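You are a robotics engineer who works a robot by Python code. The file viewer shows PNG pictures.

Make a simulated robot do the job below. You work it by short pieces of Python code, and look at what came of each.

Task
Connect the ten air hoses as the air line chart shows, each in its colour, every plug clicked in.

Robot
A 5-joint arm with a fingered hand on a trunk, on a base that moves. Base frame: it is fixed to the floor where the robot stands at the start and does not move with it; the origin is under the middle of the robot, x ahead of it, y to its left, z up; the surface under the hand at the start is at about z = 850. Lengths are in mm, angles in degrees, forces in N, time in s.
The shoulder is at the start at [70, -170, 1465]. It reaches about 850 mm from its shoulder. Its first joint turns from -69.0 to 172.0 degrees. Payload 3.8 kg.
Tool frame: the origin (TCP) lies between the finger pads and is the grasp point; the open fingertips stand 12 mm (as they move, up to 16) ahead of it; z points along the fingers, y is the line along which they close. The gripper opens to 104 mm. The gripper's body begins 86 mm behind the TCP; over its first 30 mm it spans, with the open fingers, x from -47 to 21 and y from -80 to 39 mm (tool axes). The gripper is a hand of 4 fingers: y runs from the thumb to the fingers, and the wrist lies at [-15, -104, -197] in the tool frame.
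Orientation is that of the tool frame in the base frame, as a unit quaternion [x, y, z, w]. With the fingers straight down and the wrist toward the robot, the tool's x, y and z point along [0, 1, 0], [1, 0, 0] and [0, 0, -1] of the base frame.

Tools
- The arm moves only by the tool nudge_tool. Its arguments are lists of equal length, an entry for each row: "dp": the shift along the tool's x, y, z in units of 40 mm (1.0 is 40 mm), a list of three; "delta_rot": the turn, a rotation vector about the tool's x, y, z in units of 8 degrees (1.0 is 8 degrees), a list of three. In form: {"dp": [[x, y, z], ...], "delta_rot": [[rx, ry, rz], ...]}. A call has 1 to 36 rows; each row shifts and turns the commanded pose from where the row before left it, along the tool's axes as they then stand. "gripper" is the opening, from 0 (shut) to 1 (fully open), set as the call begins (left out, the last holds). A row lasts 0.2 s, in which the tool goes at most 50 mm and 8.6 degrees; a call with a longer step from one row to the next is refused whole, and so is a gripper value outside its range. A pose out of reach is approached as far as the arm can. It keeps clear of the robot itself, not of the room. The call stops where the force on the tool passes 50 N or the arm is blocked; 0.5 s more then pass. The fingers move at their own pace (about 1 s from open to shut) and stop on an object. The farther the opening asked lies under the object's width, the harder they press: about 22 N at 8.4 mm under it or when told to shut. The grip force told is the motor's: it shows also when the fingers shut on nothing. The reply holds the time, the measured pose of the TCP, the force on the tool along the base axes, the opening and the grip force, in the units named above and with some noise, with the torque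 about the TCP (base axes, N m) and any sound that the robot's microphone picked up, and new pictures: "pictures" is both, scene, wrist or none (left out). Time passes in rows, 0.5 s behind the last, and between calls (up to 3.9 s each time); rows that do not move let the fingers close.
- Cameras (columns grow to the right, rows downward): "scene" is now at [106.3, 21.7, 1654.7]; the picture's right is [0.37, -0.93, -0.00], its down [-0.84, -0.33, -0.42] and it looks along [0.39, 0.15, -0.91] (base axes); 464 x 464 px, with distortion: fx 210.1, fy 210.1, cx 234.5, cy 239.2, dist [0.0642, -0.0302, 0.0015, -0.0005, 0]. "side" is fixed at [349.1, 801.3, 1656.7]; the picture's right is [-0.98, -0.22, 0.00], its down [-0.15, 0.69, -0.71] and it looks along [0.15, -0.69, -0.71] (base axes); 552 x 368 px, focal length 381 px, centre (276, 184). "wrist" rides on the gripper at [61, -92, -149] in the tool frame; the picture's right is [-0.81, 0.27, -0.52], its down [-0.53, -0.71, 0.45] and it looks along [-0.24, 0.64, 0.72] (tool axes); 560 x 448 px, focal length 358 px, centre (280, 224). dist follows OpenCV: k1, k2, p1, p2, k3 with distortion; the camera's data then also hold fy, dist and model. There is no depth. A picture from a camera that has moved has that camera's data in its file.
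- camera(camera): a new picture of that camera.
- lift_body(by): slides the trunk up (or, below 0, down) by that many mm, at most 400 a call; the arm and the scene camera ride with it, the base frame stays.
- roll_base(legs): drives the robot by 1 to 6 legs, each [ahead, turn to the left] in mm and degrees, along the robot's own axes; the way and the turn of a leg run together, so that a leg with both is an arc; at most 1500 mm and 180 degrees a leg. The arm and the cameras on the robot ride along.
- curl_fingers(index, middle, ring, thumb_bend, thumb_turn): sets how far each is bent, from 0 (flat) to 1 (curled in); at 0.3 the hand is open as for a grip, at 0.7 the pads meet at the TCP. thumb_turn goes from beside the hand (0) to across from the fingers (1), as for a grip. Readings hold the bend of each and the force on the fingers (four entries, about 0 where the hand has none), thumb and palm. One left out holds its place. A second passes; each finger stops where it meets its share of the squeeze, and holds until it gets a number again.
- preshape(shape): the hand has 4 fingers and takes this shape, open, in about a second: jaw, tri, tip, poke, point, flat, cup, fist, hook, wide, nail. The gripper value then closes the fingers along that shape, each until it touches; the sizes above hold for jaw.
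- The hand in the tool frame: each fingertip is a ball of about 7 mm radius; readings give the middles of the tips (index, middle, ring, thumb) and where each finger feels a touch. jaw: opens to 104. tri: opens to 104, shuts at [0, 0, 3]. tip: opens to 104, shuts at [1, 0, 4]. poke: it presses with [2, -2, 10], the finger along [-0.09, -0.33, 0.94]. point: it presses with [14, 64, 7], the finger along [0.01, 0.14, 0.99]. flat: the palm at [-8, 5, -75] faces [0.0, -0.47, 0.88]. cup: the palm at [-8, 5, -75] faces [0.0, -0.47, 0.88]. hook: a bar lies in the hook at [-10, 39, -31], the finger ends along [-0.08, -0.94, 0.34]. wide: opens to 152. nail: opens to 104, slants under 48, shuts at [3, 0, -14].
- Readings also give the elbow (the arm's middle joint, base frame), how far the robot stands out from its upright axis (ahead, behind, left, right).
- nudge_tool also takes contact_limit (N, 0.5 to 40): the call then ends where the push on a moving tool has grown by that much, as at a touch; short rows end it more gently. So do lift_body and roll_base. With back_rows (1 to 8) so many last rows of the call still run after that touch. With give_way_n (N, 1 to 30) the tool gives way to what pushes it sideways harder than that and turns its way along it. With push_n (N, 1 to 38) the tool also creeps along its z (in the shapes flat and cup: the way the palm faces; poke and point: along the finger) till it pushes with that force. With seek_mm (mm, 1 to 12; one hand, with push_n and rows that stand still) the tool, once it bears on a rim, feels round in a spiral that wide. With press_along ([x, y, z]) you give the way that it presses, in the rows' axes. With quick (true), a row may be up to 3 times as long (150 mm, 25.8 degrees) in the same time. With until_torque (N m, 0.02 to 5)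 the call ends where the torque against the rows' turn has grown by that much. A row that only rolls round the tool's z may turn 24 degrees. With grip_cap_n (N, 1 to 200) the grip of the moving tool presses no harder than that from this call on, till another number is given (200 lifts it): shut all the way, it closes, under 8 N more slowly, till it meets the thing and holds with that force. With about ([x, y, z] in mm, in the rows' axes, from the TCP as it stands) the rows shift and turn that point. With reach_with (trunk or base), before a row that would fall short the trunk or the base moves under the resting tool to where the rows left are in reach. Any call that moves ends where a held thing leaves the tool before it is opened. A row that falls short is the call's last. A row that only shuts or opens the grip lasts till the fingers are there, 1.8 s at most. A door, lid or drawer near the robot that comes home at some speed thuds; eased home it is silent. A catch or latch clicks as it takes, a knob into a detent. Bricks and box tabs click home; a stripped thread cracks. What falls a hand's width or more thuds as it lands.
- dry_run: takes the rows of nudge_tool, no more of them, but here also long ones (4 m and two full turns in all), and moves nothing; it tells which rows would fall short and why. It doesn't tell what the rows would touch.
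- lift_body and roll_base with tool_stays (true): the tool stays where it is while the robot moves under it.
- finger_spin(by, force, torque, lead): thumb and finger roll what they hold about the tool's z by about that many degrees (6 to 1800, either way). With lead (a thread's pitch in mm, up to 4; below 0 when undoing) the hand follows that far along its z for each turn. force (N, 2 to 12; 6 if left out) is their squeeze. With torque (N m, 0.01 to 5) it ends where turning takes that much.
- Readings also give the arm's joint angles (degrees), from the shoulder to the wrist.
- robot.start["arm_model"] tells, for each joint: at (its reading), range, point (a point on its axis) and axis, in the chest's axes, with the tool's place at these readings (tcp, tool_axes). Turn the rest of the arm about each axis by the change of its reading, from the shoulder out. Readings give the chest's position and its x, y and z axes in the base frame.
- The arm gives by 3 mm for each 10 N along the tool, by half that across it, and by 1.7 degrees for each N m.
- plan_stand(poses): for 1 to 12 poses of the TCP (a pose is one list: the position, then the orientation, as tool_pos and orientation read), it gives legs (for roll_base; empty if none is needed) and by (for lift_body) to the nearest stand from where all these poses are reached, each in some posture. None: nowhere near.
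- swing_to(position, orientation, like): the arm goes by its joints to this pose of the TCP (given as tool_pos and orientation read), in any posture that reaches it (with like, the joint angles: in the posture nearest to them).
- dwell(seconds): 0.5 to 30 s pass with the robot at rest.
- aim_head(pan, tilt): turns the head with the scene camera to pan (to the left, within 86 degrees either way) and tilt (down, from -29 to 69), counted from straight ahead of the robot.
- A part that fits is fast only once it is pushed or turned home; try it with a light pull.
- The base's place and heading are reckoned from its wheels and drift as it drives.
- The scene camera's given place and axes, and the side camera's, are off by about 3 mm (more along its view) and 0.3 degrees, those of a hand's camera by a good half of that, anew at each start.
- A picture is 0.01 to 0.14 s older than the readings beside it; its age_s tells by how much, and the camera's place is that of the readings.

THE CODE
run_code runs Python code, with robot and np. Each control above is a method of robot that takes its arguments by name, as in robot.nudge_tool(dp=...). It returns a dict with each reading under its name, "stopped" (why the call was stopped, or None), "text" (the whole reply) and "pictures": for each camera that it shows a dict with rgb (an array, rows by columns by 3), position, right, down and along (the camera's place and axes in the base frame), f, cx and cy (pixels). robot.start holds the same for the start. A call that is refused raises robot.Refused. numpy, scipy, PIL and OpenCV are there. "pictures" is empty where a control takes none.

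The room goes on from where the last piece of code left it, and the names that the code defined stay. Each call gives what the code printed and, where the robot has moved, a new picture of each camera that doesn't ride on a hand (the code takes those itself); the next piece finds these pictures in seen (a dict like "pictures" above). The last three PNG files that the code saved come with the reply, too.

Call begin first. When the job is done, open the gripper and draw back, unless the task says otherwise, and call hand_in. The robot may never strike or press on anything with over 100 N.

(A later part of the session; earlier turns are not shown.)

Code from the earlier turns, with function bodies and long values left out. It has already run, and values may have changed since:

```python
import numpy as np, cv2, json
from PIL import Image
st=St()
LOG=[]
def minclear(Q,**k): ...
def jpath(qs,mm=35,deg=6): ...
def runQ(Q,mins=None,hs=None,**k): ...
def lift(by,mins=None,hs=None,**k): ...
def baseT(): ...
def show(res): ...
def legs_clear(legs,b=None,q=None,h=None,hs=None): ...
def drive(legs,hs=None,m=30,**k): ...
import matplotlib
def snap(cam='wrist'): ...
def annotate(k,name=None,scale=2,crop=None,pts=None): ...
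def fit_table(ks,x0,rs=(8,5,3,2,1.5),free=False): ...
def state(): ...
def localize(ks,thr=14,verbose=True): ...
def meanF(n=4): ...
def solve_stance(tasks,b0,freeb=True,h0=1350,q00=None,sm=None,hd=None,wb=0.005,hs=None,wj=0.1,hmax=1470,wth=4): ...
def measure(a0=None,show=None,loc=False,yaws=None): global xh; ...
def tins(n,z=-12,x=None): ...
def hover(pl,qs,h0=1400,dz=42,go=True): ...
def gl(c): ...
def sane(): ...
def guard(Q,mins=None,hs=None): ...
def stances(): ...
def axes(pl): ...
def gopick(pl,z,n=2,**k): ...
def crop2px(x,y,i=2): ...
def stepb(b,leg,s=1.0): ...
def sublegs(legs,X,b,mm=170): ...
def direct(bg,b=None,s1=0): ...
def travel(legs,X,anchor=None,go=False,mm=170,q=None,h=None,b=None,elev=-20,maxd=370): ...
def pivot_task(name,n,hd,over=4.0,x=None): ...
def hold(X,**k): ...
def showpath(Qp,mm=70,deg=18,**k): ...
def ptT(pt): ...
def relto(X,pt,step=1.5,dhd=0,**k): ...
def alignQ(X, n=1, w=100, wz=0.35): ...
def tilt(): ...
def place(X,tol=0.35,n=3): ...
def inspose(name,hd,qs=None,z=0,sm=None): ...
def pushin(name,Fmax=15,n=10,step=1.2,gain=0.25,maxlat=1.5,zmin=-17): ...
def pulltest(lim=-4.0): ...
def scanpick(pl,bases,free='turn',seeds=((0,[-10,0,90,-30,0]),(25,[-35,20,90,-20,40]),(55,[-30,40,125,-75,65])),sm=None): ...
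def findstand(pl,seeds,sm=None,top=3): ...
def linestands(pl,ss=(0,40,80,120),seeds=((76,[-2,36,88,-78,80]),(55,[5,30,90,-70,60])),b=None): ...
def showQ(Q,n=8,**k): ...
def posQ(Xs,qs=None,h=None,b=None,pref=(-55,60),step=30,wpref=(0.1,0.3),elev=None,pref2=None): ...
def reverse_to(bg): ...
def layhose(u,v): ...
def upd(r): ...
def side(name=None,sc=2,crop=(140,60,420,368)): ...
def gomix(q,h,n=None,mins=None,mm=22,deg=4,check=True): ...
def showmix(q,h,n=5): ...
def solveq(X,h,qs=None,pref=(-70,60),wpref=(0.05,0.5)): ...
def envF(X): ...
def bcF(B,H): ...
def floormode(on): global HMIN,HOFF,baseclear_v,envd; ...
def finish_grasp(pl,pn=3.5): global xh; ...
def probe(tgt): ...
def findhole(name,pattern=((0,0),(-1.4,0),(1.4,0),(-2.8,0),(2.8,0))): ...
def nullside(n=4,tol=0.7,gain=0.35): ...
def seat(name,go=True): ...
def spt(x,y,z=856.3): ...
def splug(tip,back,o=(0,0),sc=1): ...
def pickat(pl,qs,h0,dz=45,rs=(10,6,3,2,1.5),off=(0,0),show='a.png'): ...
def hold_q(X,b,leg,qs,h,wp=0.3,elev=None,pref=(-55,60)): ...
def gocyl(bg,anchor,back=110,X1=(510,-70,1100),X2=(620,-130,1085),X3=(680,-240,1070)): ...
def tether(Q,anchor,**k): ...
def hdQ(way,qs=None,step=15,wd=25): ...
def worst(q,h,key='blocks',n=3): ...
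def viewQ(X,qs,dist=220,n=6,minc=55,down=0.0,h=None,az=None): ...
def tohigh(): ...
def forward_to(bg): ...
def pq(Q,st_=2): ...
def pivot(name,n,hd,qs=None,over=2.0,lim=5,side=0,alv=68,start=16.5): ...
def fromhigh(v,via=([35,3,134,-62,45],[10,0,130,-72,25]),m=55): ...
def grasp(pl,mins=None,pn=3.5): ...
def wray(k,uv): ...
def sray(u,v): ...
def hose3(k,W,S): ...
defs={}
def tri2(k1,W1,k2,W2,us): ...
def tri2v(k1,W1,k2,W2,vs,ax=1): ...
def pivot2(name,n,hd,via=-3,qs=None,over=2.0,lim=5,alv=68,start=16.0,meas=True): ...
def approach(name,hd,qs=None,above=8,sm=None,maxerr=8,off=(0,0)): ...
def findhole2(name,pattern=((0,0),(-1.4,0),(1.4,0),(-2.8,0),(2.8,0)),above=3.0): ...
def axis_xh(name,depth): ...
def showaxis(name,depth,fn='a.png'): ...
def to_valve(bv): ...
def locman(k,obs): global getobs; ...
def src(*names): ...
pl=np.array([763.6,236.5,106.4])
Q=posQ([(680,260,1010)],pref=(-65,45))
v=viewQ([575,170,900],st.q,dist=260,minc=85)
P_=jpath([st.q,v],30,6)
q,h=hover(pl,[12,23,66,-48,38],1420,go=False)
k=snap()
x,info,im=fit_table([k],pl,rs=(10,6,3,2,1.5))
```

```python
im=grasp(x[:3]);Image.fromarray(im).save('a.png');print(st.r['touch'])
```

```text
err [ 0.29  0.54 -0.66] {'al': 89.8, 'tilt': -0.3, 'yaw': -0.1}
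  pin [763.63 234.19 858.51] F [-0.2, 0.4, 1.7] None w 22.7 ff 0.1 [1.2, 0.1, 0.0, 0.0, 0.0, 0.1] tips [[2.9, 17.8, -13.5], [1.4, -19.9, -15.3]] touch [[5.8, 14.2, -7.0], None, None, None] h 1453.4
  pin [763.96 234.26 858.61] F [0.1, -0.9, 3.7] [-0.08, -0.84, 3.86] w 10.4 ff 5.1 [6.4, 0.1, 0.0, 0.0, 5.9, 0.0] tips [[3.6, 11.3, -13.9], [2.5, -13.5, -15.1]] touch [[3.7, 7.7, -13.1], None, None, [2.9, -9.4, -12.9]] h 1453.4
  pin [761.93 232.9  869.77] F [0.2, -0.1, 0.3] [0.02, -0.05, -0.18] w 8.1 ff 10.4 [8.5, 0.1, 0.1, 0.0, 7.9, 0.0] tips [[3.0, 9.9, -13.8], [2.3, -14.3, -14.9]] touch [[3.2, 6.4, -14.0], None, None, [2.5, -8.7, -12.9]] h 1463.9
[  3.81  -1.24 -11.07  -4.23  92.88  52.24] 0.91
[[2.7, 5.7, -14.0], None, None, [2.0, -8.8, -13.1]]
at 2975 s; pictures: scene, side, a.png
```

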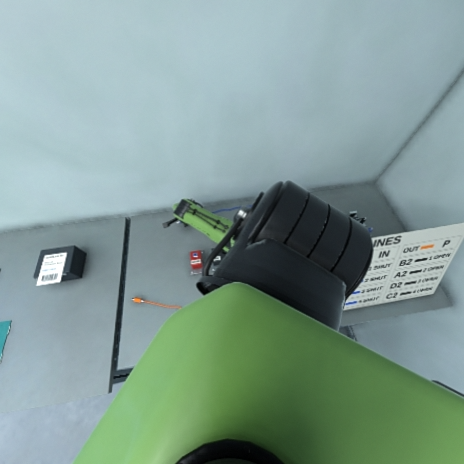

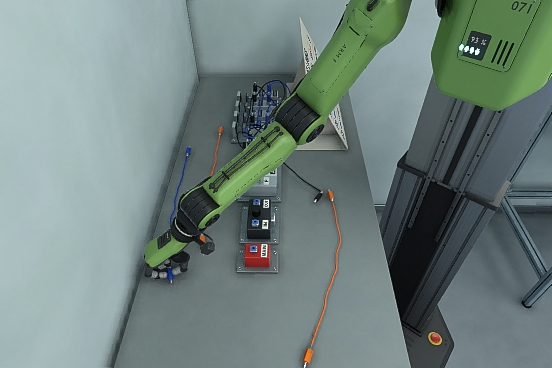

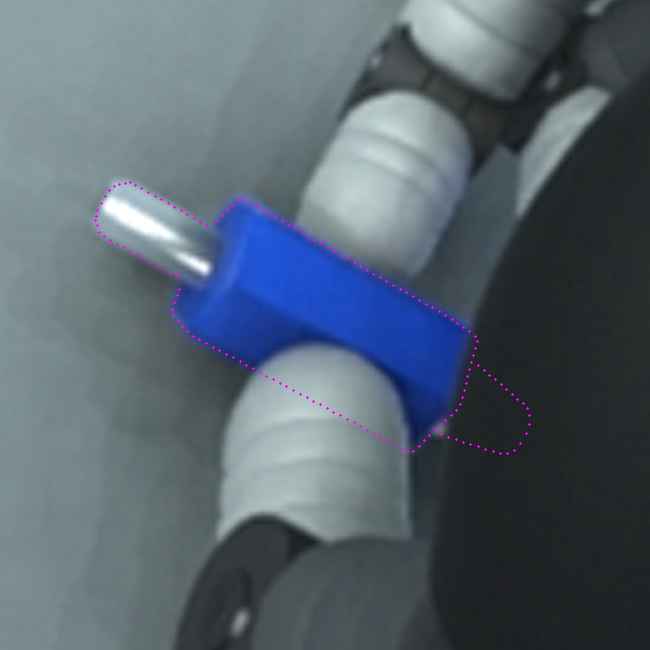

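```python
lift(1485-st.cp[2])
Q=posQ([(755,265,960),(745,330,1110),(715,500,1195)],pref=(-52,55));print(minclear(Q));print(Q[::4].round(),Q[-1].round())
b=baseT()
q_,b_=travel([[0,-5.]],(715,500,1195),q=Q[-1],h=st.cp[2])
q_,b_=travel([[-125.,0]],(640,515,1200),q=q_,b=b_);q_,b_=travel([[-120.,0]],(560,485,1200),q=q_,b=b_);print(b_)
```

```text
{'table': 32, 'chart': 166, 'back': 35, 'right': 661, 'blocks': 86}
[[ 15.  21.  54. -40.  36.]
 [  6.  23.  80. -42.  41.]
 [  6.  25.  95. -46.  47.]
 [ 15.  17.  95. -49.  53.]
 [ 27.   7.  87. -51.  55.]] [ 27.   7.  87. -51.  55.]
[ 0. -5.] [ 29.   3.  86. -54.  60.] [ 695.  525. 1195.] [ 733.  474. 1195.] clr 67 tether 0 base 46
[-125.    0.] [ 37.  -6.  75. -55.  60.] [ 683.  560. 1200.] [ 598.  468. 1200.] clr 113 tether 0 base 46
[-120.    0.] [ 52.  -8.  50. -53.  60.] [ 601.  528. 1200.] [ 520.  440. 1200.] clr 189 tether 0 base 150
[ -44.75 -116.76   47.28]
at 2976 s; pictures: scene, side
```

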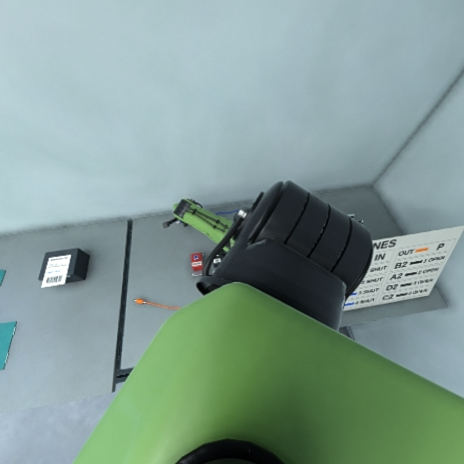

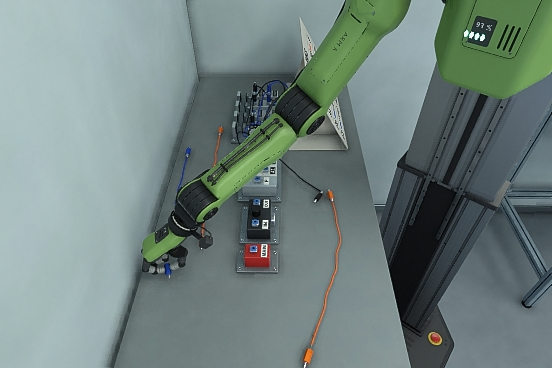

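```python
runQ(jpath(list(Q),25,5));state();im1=side(None,2.5,(120,100,400,368))
travel([[0,-5.]],(715,500,1195),go=True);im2=side(None,2.5,(120,100,400,368));Image.fromarray(np.hstack([im1,im2])).save('a.png')
```

```text
pin [ 714.76  498.87 1197.48] F [-0.5, 0.0, -0.1] None w 8.0 ff 10.5 [8.4, 0.1, 0.0, 0.1, 7.7, 0.1] tips [[3.0, 9.9, -13.8], [2.7, -14.3, -14.9]] touch [[3.5, 6.4, -14.9], None, None, [2.8, -8.5, -12.6]] h 1485.2
  base [114.11  62.84  47.58] {'pin': [726.2, 473.0, 1193.4], 'elev': 19, 'azim': 94, 'hd': 44} [8.4, 7.6] 8.0
at 2986 s; pictures: scene, side, a.png
```

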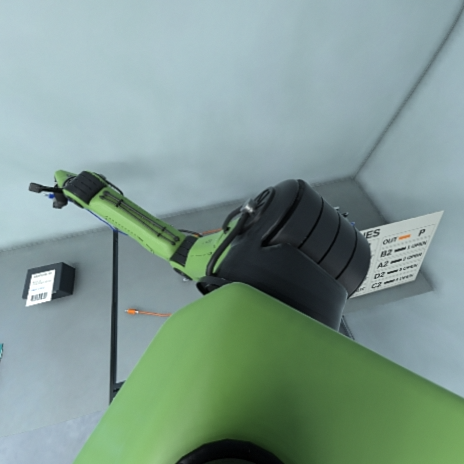

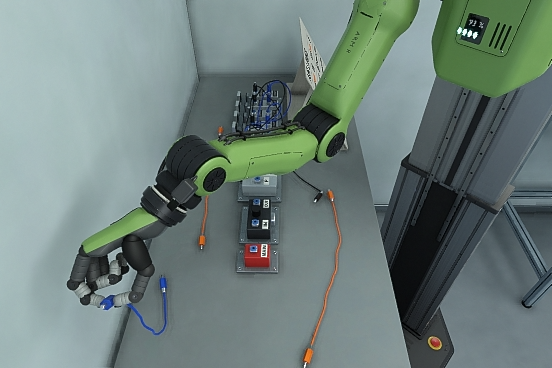

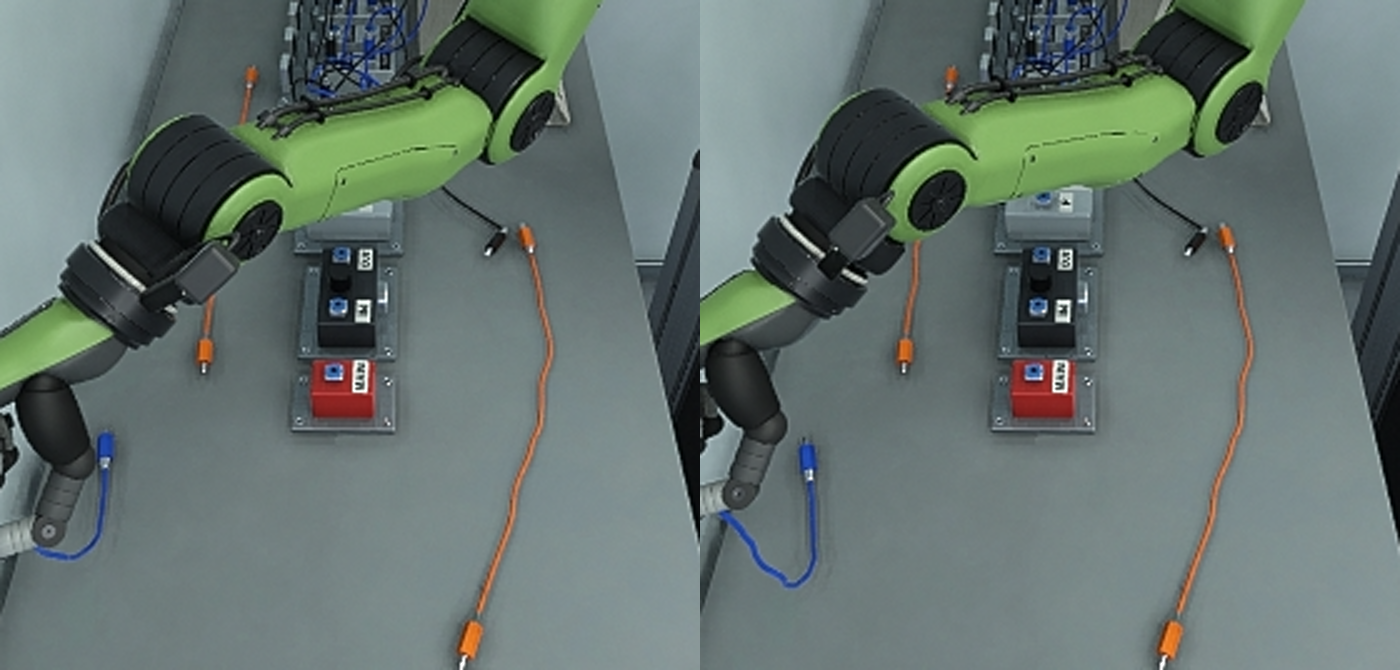

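```python
travel([[-125.,0]],(640,515,1200),go=True);im1=side(None,2.2,(80,100,400,368))
travel([[-120.,0]],(560,485,1200),go=True);im2=side(None,2.2,(80,100,400,368));Image.fromarray(np.hstack([im1,im2])).save('a.png')
res=solve_stance([tins('A1'),pivot_task('P',(0,1),-44)],[-180,210,45.5],True,1240,[[-27,76,88,-80,44],[-15,75,85,-80,40]],hd=[-44,-44],sm={'blocks':8,'chart':42});show(res)
```

```text
base [ 32.78 -29.68  46.98] {'pin': [598.6, 463.9, 1200.5], 'elev': 21, 'azim': 96, 'hd': 53} [9.1, 8.6] 8.0
  base [ -46.82 -108.29   47.18] {'pin': [515.5, 442.3, 1198.0], 'elev': 16, 'azim': 97, 'hd': 58} [9.2, 8.4] 7.9
base [-179.37  210.76   46.16] cost 1.6 [146.44 610.76 368.07 647.19 385.  ]
    q [-27.  75.  88. -80.  44.] h 1236 err 1.3 hd -44 [51, 158, 255, 591, 7]
    q [-16.  74.  89. -84.  28.] h 1197 err 0.0 hd -44 [55, 170, 235, 604, 13]
at 2994 s; pictures: scene, side, a.png
```

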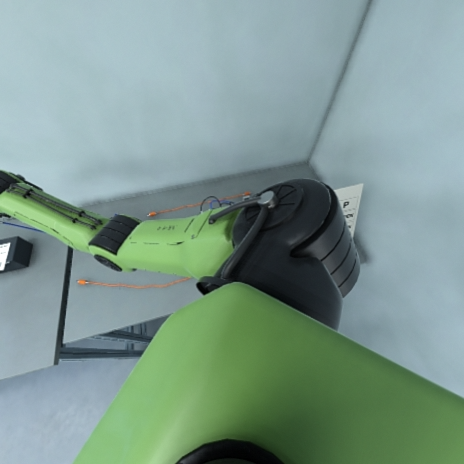

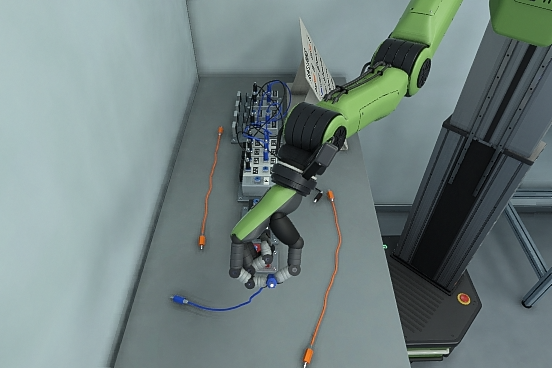

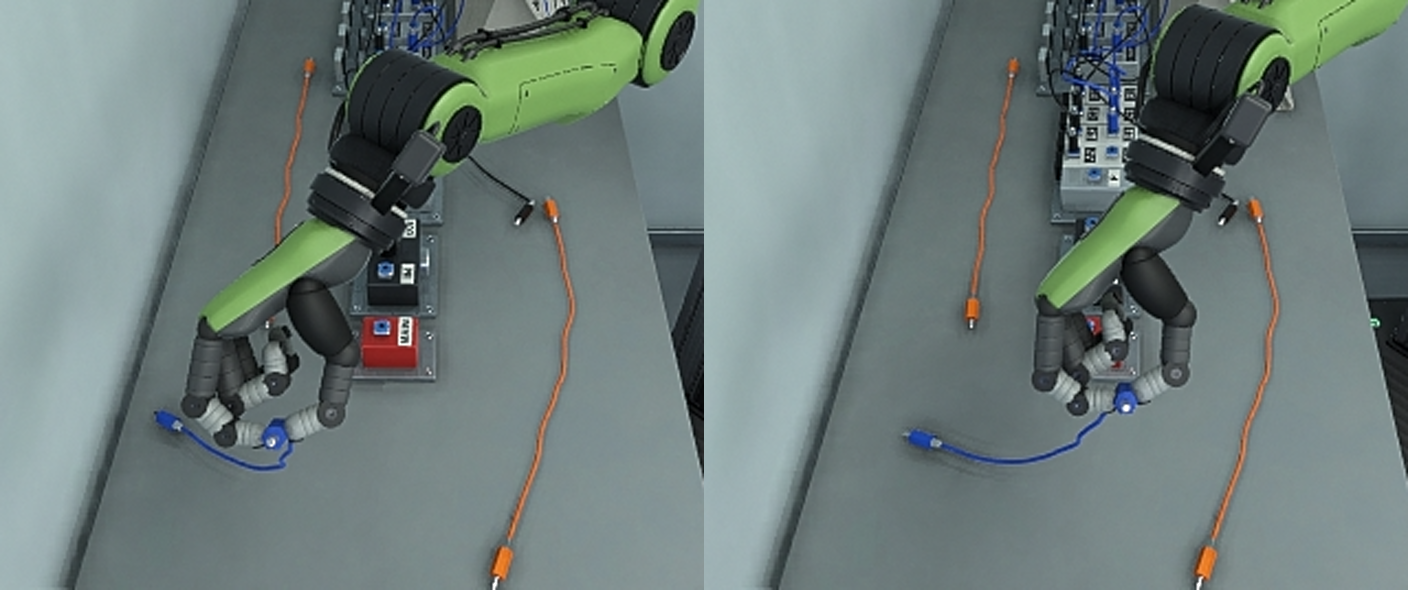

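```python
to_valve([-179,216,45.9])
```

```text
base [ -51.04 -112.25   63.28] {'pin': [408.6, 441.4, 1193.1], 'elev': 20, 'azim': 110, 'hd': 61} [8.8, 8.2] 7.9
  base [ -50.23 -114.11   79.78] {'pin': [342.8, 404.8, 1193.0], 'elev': 5, 'azim': 129, 'hd': 66} [8.5, 8.1] 7.9
  base [ -51.26 -119.61   95.78] {'pin': [282.3, 369.4, 1185.4], 'elev': -40, 'azim': 164, 'hd': 79} [8.4, 7.9] 7.9
  base [ -47.65 -115.05  110.68] {'pin': [297.2, 306.9, 1157.7], 'elev': -79, 'azim': -139, 'hd': 46} [8.2, 7.6] 7.6
  base [-91.95  -0.74 110.28] {'pin': [325.1, 273.8, 1121.9], 'elev': -63, 'azim': -87, 'hd': 20} [8.6, 8.2] 7.8
  base [-133.72  107.46  110.38] {'pin': [336.2, 232.2, 1067.7], 'elev': -41, 'azim': -95, 'hd': -10} [8.5, 8.0] 7.8
  base [-173.22  224.41  110.28] {'pin': [365.3, 181.1, 1065.2], 'elev': -32, 'azim': -100, 'hd': -32} [8.4, 8.1] 7.8
  base [-173.4   222.1    46.18] {'pin': [341.7, 23.7, 1097.9], 'elev': -77, 'azim': 148, 'hd': -33} [7.4, 6.8] 7.1
  pin [ 341.71   23.73 1097.88] F [-0.3, -0.3, -0.3] None w 7.1 ff 10.4 [7.4, 0.0, 0.0, 0.0, 6.8, 0.1] tips [[5.0, 10.3, -13.8], [3.3, -12.7, -15.1]] touch [[2.1, 5.5, -8.2], None, None, [2.8, -7.5, -12.3]] h 1485.6
at 3043 s; pictures: scene, side, a.png
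```

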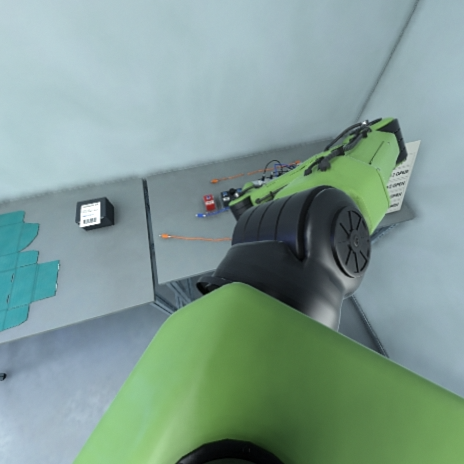

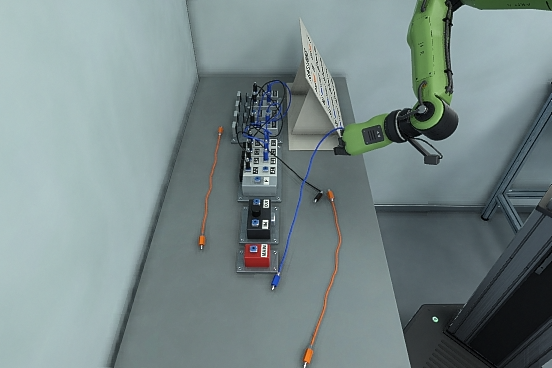

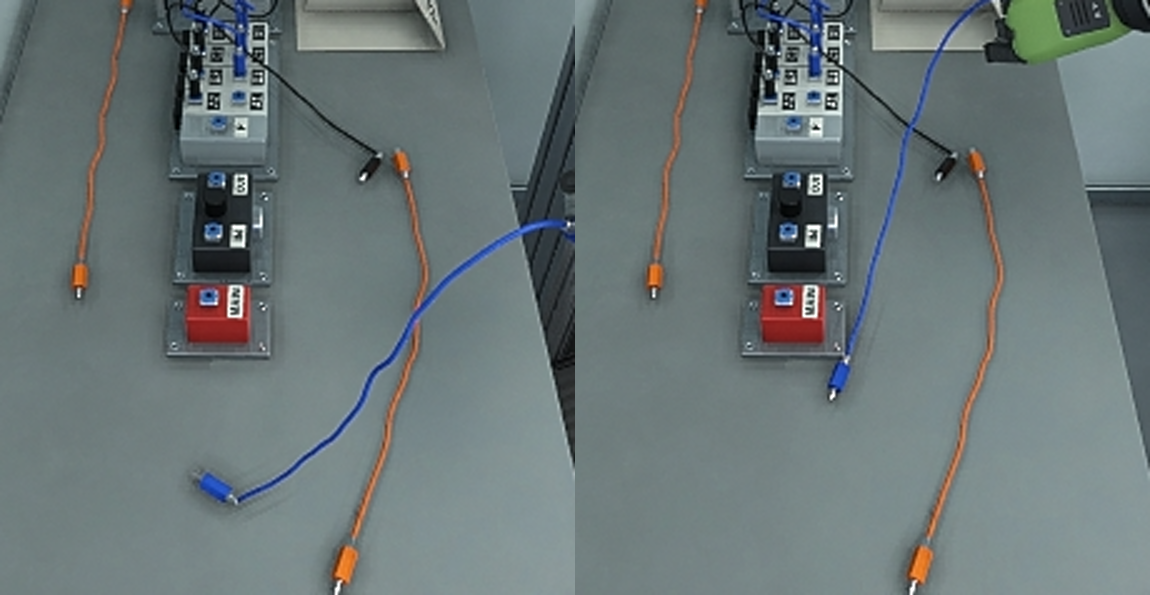

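```python
src('measure','fit_hand','y0est')
k,im=measure(a0=[75,90,100],yaws=[-5,0,5],show='a.png');annotate(k,'b.png',1.5);state()
```

```text
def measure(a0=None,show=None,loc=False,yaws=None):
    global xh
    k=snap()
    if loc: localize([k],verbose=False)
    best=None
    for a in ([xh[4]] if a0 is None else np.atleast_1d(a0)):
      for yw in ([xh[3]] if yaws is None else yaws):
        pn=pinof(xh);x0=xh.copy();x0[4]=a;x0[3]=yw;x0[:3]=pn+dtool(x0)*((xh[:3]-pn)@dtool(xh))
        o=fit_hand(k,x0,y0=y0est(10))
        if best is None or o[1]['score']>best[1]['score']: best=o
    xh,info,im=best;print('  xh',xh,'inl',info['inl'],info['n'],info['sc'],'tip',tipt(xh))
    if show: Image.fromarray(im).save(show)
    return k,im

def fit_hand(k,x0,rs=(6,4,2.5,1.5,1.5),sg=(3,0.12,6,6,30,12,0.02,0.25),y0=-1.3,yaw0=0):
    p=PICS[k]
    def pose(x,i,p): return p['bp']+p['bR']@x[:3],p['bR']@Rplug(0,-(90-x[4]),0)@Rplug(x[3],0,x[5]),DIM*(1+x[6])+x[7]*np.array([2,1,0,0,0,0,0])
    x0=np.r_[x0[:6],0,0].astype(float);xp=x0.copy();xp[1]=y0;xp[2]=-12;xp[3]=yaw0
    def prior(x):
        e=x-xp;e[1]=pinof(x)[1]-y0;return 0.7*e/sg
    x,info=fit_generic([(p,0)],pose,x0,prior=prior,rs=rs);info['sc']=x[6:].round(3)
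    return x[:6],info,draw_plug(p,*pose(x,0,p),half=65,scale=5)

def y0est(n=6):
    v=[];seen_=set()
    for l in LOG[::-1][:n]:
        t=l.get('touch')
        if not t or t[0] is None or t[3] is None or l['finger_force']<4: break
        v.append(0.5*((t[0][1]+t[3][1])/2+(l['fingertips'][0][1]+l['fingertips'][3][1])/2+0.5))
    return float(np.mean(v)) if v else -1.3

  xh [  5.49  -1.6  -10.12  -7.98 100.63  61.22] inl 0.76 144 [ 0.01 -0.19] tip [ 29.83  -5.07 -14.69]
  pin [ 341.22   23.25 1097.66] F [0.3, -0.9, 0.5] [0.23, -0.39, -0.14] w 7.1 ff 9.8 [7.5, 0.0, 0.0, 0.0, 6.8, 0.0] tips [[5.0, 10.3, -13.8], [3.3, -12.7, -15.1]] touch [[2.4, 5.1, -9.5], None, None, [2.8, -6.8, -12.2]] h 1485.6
at 3044 s; pictures: scene, side, a.png, b.png
```

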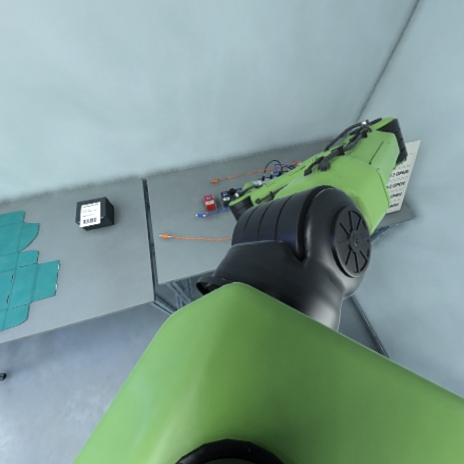

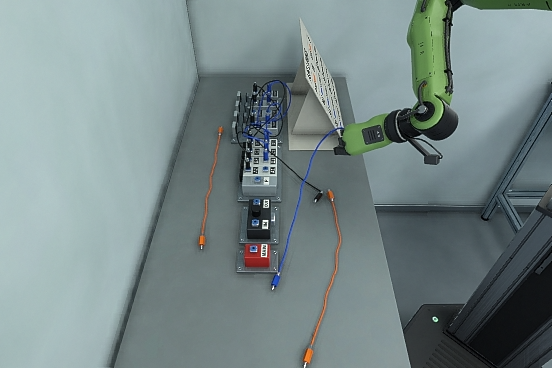

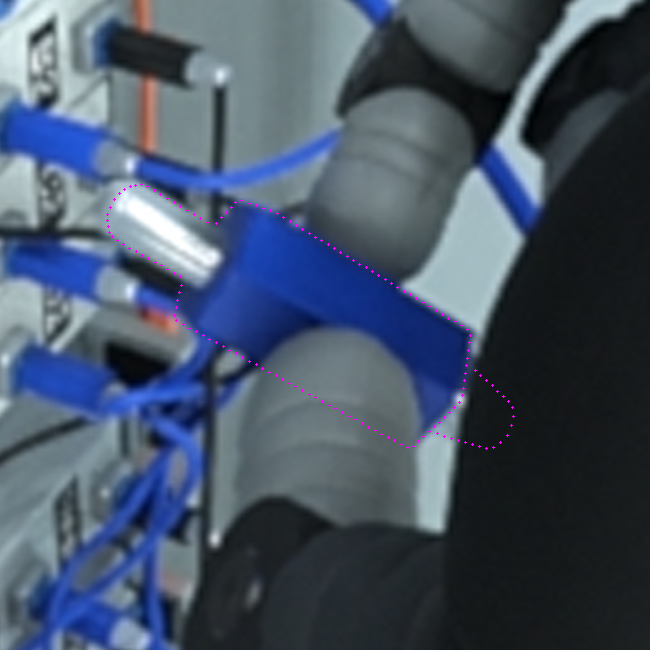

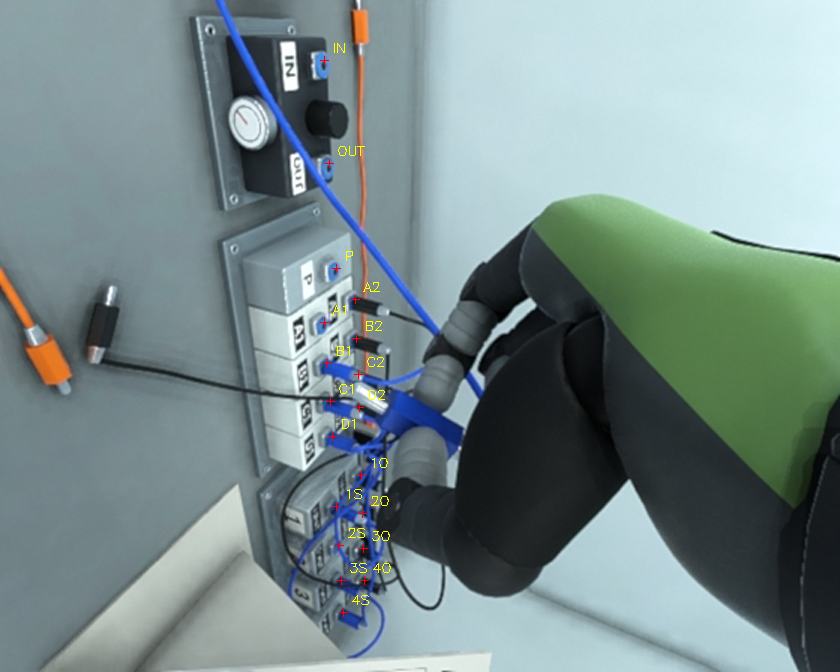

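```python
rows=[(l['time_s'],l['width'],l['touch'][0][2],l['touch'][3][2],l['finger forces'][0],l['tool_pos'][2]) for l in LOG if l.get('touch') and l['touch'][0] is not None and l['touch'][3] is not None and l['finger_force']>4]
rows=np.array(rows);print(len(rows))
import matplotlib
matplotlib.use('Agg')
import matplotlib.pyplot as plt
fig,ax=plt.subplots(3,1,figsize=(16,9),sharex=True);ax[0].plot(rows[:,0],rows[:,2],'.',ms=2);ax[0].plot(rows[:,0],rows[:,3],'.',ms=2);ax[0].grid();ax[1].plot(rows[:,0],rows[:,1],'.',ms=2);ax[1].grid();ax[2].plot(rows[:,0],rows[:,5],'.',ms=2);ax[2].grid();plt.savefig('a.png',dpi=80)
```

```text
2118
Traceback (most recent call last):
  File "code403", line 3, in <module>
    import matplotlib
ModuleNotFoundError: No module named 'matplotlib'
at 3044 s; pictures: none, as the robot has not moved
```

```python
t0=0
for a in np.arange(rows[0,0],rows[-1,0],20):
    m=(rows[:,0]>=a)&(rows[:,0]<a+20)
    if m.sum()>2: print(int(a),m.sum(),np.median(rows[m,1:],0).round(1))
```

```text
132 6 [  6.8   7.    7.    7.6 868.6]
152 4 [ 12.5   6.1   6.2   3.6 863.3]
172 11 [  6.4 -14.5 -13.8  15.1 857.9]
192 29 [  6.8 -14.4 -14.    7.1 857.9]
212 14 [  7.6 -14.2 -14.    6.  857.9]
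232 9 [   7.4  -14.1  -14.4    6.4 1335.3]
252 11 [   7.5  -14.   -15.2    9.2 1120.4]
272 16 [  6.3 -13.  -14.2   9.2 941.8]
292 17 [  5.  -12.8 -13.6   9.9 926.8]
312 26 [  5.5 -13.  -14.   10.  918.6]
332 5 [  5.5 -13.1 -14.8  10.6 917.5]
352 7 [  8.4 -13.8 -13.3   8.8 857.8]
372 10 [   7.6  -14.   -13.4    8.8 1320.2]
392 14 [  7.7 -13.8 -12.8   8.7 951.6]
412 31 [  5.8  -9.1 -10.1   9.4 940. ]
432 32 [  6.8  -9.1 -10.    9.8 927.4]
452 11 [  9.  -15.8 -16.6   7.2 932.9]
472 30 [  8.8 -16.  -17.4  13.  929.6]
492 20 [  5.4 -16.9 -18.1  11.6 925.4]
532 6 [  8.3 -15.  -14.2   8.  858. ]
552 11 [   8.1  -14.3  -13.9    8.5 1083.4]
572 12 [   8.2  -14.   -14.     8.  1089.1]
592 13 [   7.4  -13.8  -14.3    7.8 1073.3]
612 15 [  7.4 -14.6 -14.6   7.8 946.6]
632 33 [  6.6 -10.9 -11.6   9.4 926.6]
652 20 [  6.5 -10.9 -11.9  15.8 917.6]
692 5 [  9.1 -14.6 -13.4   8.3 857.4]
712 12 [   8.6  -14.7  -13.8    7.7 1073.2]
732 15 [  6.9 -12.9 -14.    7.9 958.5]
752 29 [  7.  -13.2 -13.6   8.5 940.4]
772 32 [  7.  -13.  -13.   12.3 928.1]
792 8 [  6.8 -13.  -13.8  15.2 923. ]
832 8 [  8.5 -14.  -13.2   8.4 942.3]
872 4 [   7.2  -12.   -13.5    9.1 1261. ]
892 7 [   7.5  -12.9  -13.1    8.8 1412.1]
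912 10 [   7.6  -12.8  -13.     9.  1207.6]
932 13 [   7.7  -12.6  -14.     8.3 1087.5]
952 17 [   7.7  -12.6  -14.2    8.4 1006.6]
972 21 [  7.2 -13.3 -13.8   8.5 952.7]
992 33 [  6.5 -12.2 -13.   13.3 927.8]
1012 13 [  6.5 -11.8 -13.5  15.3 923.2]
1072 5 [  8.4 -13.3 -12.5   9.    3.9]
1092 7 [  7.3 -11.5 -12.5   8.  350.1]
1112 3 [   6.7   -9.   -10.9    8.1 1653.2]
1132 8 [   6.7   -9.    -9.6    8.4 1319.8]
1152 5 [  5.4  -8.8 -10.1   8.2 974.1]
1192 7 [   8.1  -15.   -13.2    8.5 1386.5]
1212 5 [   7.6  -15.   -13.9    8.4 1387.3]
1232 8 [   7.6  -12.8  -14.4    9.  1154.2]
1252 18 [  7.4 -13.  -14.1   8.2 992.4]
1272 19 [  7.  -13.7 -14.4   8.1 936. ]
1292 34 [  8.1 -13.2 -14.4   8.5 935.8]
1312 31 [  7.9 -13.  -13.9   8.7 933.3]
1332 33 [  7.5 -11.5 -12.5  13.8 924.4]
1352 28 [  7.9 -11.1 -13.4  15.2 918.6]
1412 7 [  8.6 -14.1 -13.3   8.6 856.5]
1432 13 [   8.3  -14.3  -13.8    8.2 1085.6]
1452 12 [   7.8  -13.1  -14.     8.  1074.4]
1472 9 [   7.7  -11.9  -13.6    9.1 1100.9]
1492 13 [  7.8 -11.8 -12.9   8.7 959. ]
1512 26 [  7.4  -9.   -9.8  10.5 929.6]
1532 33 [  6.8  -8.9  -9.9  16.  922.5]
1552 7 [  6.6  -8.9 -10.4  16.4 920.2]
1612 14 [   6.9  -15.   -13.1    8.8 1071.8]
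1632 10 [   6.4  -14.2  -13.6    8.6 1087.2]
1652 8 [   5.8  -13.1  -14.4    9.5 1058.8]
1672 20 [  5.8 -13.4 -13.7   9.1 996. ]
1692 27 [  5.2 -12.6 -13.1   9.1 936.1]
1712 31 [  5.2 -12.6 -14.   15.4 923.6]
1732 16 [  5.5 -12.7 -14.8  17.1 919.4]
1792 8 [  8.7 -14.4 -13.2   8.8 901.2]
1812 8 [   7.7  -14.8  -14.     9.1 1062.7]
1832 21 [  7.6 -14.1 -13.9   9.  986. ]
1852 24 [  6.9 -13.7 -13.2   9.3 942.4]
1872 33 [  6.6 -10.3 -12.   15.7 922. ]
1892 12 [  6.6 -10.1 -11.9  15.1 919.2]
1932 5 [  7.8 -13.1 -13.1   8.6 856.6]
1952 11 [   7.2  -12.   -12.6    8.1 1158.1]
1972 10 [   7.4   -9.2  -12.     9.4 1183.4]
1992 10 [   7.1   -9.4  -11.9    8.6 1122. ]
2012 11 [   6.6   -8.9  -10.7    8.6 1089.8]
2032 16 [   6.5   -9.   -11.1    8.9 1043.5]
2052 28 [  6.5  -8.9 -11.2   8.7 954. ]
2072 31 [  5.8  -9.   -9.2  16.  930.7]
2092 16 [  6.1  -9.1  -9.1  15.2 923.6]
2132 11 [   7.1   -9.   -10.6    8.1 1092.9]
2152 12 [   6.2   -9.   -10.1    8.9 1182.4]
2172 10 [   6.5   -9.1   -9.5    8.8 1143.8]
2192 19 [  6.4  -9.3 -10.8   8.3 972.7]
2212 27 [  5.8  -9.2  -9.2   9.4 949.1]
2232 31 [  4.9  -8.6  -8.4  13.9 929.2]
2252 33 [  4.6  -7.2  -8.5  15.1 915.1]
2272 20 [  4.4  -7.   -8.1  14.9 911.2]
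2332 6 [  8.6 -11.  -11.9   3.8 858.7]
2352 12 [  8.  -14.  -12.7   9.2 935.2]
2372 13 [   7.7  -13.1  -12.8    9.  1158.2]
2392 12 [   6.1   -9.    -9.9    9.4 1120.3]
2412 21 [  5.7  -9.  -10.    9.2 970. ]
2432 21 [  5.7  -8.9 -10.8   9.7 939.4]
2452 28 [  5.7  -9.  -10.9   9.6 936.6]
2472 32 [  4.3  -7.2  -8.3  13.4 923.6]
2492 32 [  4.   -7.   -7.8  14.2 916.6]
2512 17 [  4.1  -7.9  -7.4  14.7 913.3]
2532 32 [  7.2 -13.5 -15.2  14.3 923.2]
2552 24 [  7.2 -12.8 -15.   16.2 920.4]
2572 24 [  7.  -13.6 -15.   10.  934.6]
2592 27 [  6.9 -13.7 -15.    9.2 942.1]
2612 33 [  6.5 -13.  -15.    9.8 936.1]
2632 30 [  6.7 -14.  -14.   15.  926.6]
2672 4 [ 10.2 -14.2 -13.2   7.8 854.8]
2692 7 [   8.7  -14.   -13.     7.6 1185.8]
2712 9 [   8.2  -13.7  -14.1    7.8 1182. ]
2732 10 [   8.1  -14.   -14.     7.3 1101.4]
2752 11 [   7.3  -12.9  -14.     8.3 1089.9]
2772 22 [   7.2  -12.2  -14.2    8.9 1020. ]
2792 25 [  7.1 -14.  -14.6   8.7 940.4]
2812 32 [  7.3 -13.1 -15.   10.  935.8]
2832 32 [  7.2 -13.1 -14.9  10.2 935.6]
2852 32 [  7.6 -13.9 -15.   13.9 927. ]
2872 19 [  7.1 -14.  -15.   14.3 922.6]
2972 10 [   8.   -14.   -13.     8.6 1182.2]
2992 10 [   7.9  -14.   -13.     8.6 1183.1]
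3012 11 [   7.8  -12.1  -13.2    8.4 1085. ]
3032 7 [   7.6  -12.   -12.3    7.7 1089. ]
at 3044 s; pictures: none, as the robot has not moved
```

```python
localize([k]);print(baseT())
Q=posQ([(320,-40,1100),(300,-75,1112)],pref=(-104,45));print(minclear(Q),Q[-1].round());runQ(jpath(list(Q),25,5));state()
side('a.png',4,(220,110,380,320))
```

```text
localize: too few 1
[-173.5   222.12   46.18]
{'table': 231, 'chart': 181, 'back': 464, 'right': 558, 'blocks': 232} [ -55.   69.  123. -106.   39.]
Traceback (most recent call last):
  File "code405", line 2, in <module>
    Q=posQ([(320,-40,1100),(300,-75,1112)],pref=(-104,45));print(minclear(Q),Q[-1].round());runQ(jpath(list(Q),25,5));state()
                                                                                            ~~~~^^^^^^^^^^^^^^^^^^^^^
  File "code14", line 12, in runQ
    guard(Q,mins,hs);r=_runQ(Q,**k)
                       ~~~~~^^^^^^^
  File "code7", line 9, in runQ
    p,R,_=fkv(Q);dp,dr=rows(p,R)
                       ~~~~^^^^^
TypeError: 'numpy.ndarray' object is not callable
at 3044 s; pictures: none, as the robot has not moved
```

```python
import linecache
exec(defs['rows'][1])
import dis,types
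def gl(co):
    s=set(i.argval for i in dis.get_instructions(co) if i.opname=='LOAD_GLOBAL')
    for c in co.co_consts:
        if isinstance(c,types.CodeType): s|=gl(c)
    return s
USED=set()
for n_,f_ in list(globals().items()):
    if isinstance(f_,types.FunctionType) and f_.__globals__ is globals(): USED|=gl(f_.__code__)
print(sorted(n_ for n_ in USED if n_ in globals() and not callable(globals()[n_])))
runQ(jpath(list(Q),25,5));state()
side('a.png',4,(220,110,380,320));
```

```text
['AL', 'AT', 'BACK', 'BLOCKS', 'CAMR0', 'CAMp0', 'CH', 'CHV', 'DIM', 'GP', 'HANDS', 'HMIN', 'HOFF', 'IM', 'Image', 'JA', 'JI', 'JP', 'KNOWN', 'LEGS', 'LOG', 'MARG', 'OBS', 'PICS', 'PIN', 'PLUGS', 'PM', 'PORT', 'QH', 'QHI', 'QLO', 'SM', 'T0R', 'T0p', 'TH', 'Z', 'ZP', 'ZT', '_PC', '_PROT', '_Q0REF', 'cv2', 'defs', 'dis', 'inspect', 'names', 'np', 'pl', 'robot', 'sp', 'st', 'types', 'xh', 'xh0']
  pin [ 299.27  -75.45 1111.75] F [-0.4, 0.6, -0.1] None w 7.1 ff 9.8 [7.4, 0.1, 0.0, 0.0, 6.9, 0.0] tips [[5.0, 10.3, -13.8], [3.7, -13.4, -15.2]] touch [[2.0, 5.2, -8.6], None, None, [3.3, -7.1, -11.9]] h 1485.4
at 3047 s; pictures: scene, side, a.png
```

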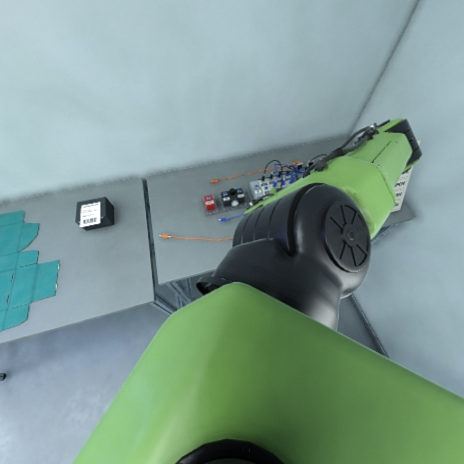

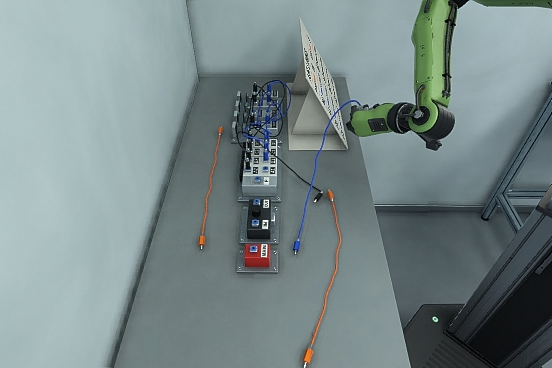

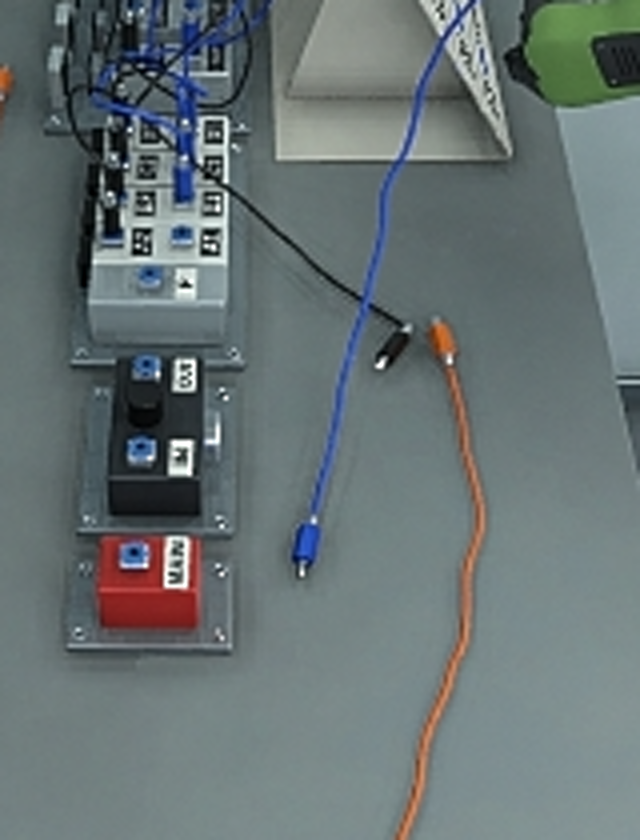

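```python
print(splug((302,577),(315,515),(220,110),4))
k=snap();print(localize([k],thr=20),baseT());annotate(k,'a.png',1.5)
res=solve_stance([pivot_task('P',(0,1),-44)],baseT(),False,1240,[[-15,75,85,-80,40]],hd=[-44],sm={'blocks':8,'chart':42});show(res);o=res[1][0]
showmix(o['q'],o['h']+60,7)
```

```text
[458.79 141.71  78.9 ]
localize: too few 0
None [-173.5   222.12   46.18]
base [-173.5   222.12   46.18] cost 0.0 [134.98 622.12 362.15 650.35 385.  ]
    q [-19.  74.  88. -83.  32.] h 1215 err 0.0 hd -44 [57, 180, 235, 611, 15]
[ -56.   70.  123. -106.   40.] 1485 [ 299.  -75. 1111.] -51 [235, 181, 499, 558, 255]
[ -51.   70.  118. -103.   39.] 1455 [ 340.  -68. 1081.] -50 [208, 168, 460, 566, 208]
[ -45.   71.  113. -100.   38.] 1425 [ 381.  -62. 1057.] -48 [187, 166, 421, 573, 165]
[-40.  72. 108. -96.  36.] 1395 [ 421.  -57. 1036.] -47 [169, 169, 383, 581, 131]
[-35.  72. 103. -93.  35.] 1365 [ 459.  -55. 1020.] -46 [154, 177, 344, 588, 108]
[-30.  73.  98. -90.  34.] 1335 [ 496.  -54. 1008.] -45 [138, 188, 307, 595, 90]
[-25.  74.  93. -86.  33.] 1305 [531. -56. 999.] -44 [126, 202, 272, 602, 68]
[-19.  74.  88. -83.  32.] 1275 [562. -61. 992.] -44 [117, 196, 240, 609, 48]
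at 3047 s; pictures: scene, side, a.png
```

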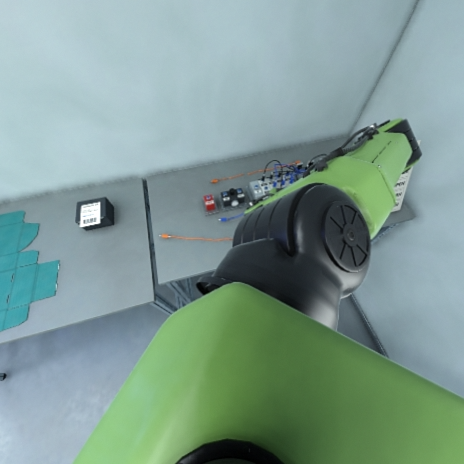

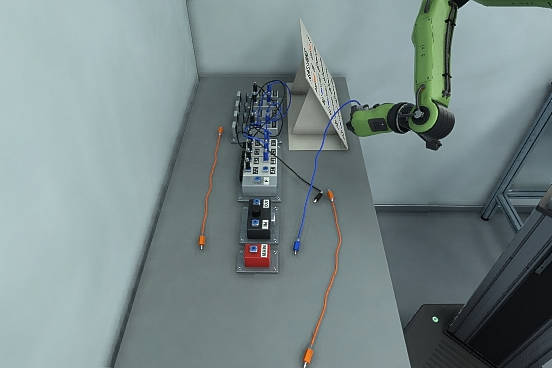

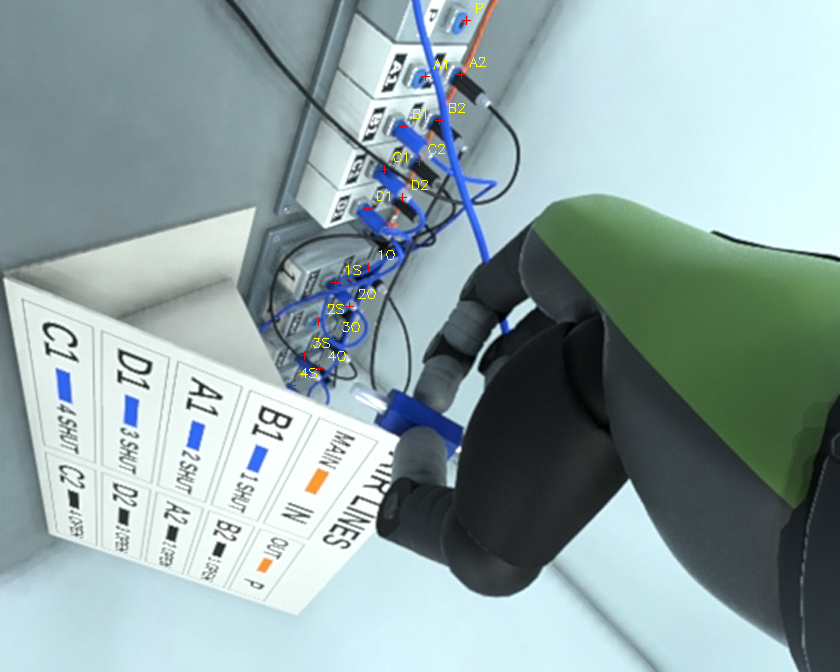

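```python
Q=posQ([(282,-95,1112)],pref=(-106,45));print(minclear(Q),Q[-1].round());runQ(jpath(list(Q),25,5));state()
im1=side(None,4,(220,110,380,320))
gomix(o['q'],o['h']+60,n=7);meanF(3);k,im=measure();localize([k]);print(baseT())
im2=side(None,4,(220,110,380,320));Image.fromarray(np.hstack([im1,im2])).save('a.png');annotate(k,'b.png',1.5);state()
```

```text
{'table': 232, 'chart': 171, 'back': 499, 'right': 554, 'blocks': 255} [ -58.   68.  122. -108.   38.]
  pin [ 282.62  -95.17 1110.47] F [0.6, 0.3, 0.5] None w 7.1 ff 10.1 [7.2, 0.0, 0.0, 0.0, 6.9, 0.0] tips [[5.0, 10.3, -13.8], [3.7, -13.4, -15.2]] touch [[2.4, 4.8, -8.4], None, None, [3.1, -7.3, -12.1]] h 1485.4
  xh [  4.43  -1.82 -10.09  -1.03  87.68  59.07] inl 0.76 147 [ 0.02 -0.17] tip [29.41 -2.27 -9.07]
localize: too few 1
[-173.5   222.12   46.18]
  pin [561.82 -60.7  991.6 ] F [-0.1, 0.0, -0.2] [0.47, -0.11, -0.9] w 7.5 ff 10.4 [8.5, 0.1, 0.1, 0.1, 8.6, 0.1] tips [[4.2, 8.2, -14.5], [2.3, -13.3, -15.1]] touch [[-0.2, 5.4, -8.3], None, None, [1.9, -7.5, -12.1]] h 1275.5
at 3064 s; pictures: scene, side, a.png, b.png
```

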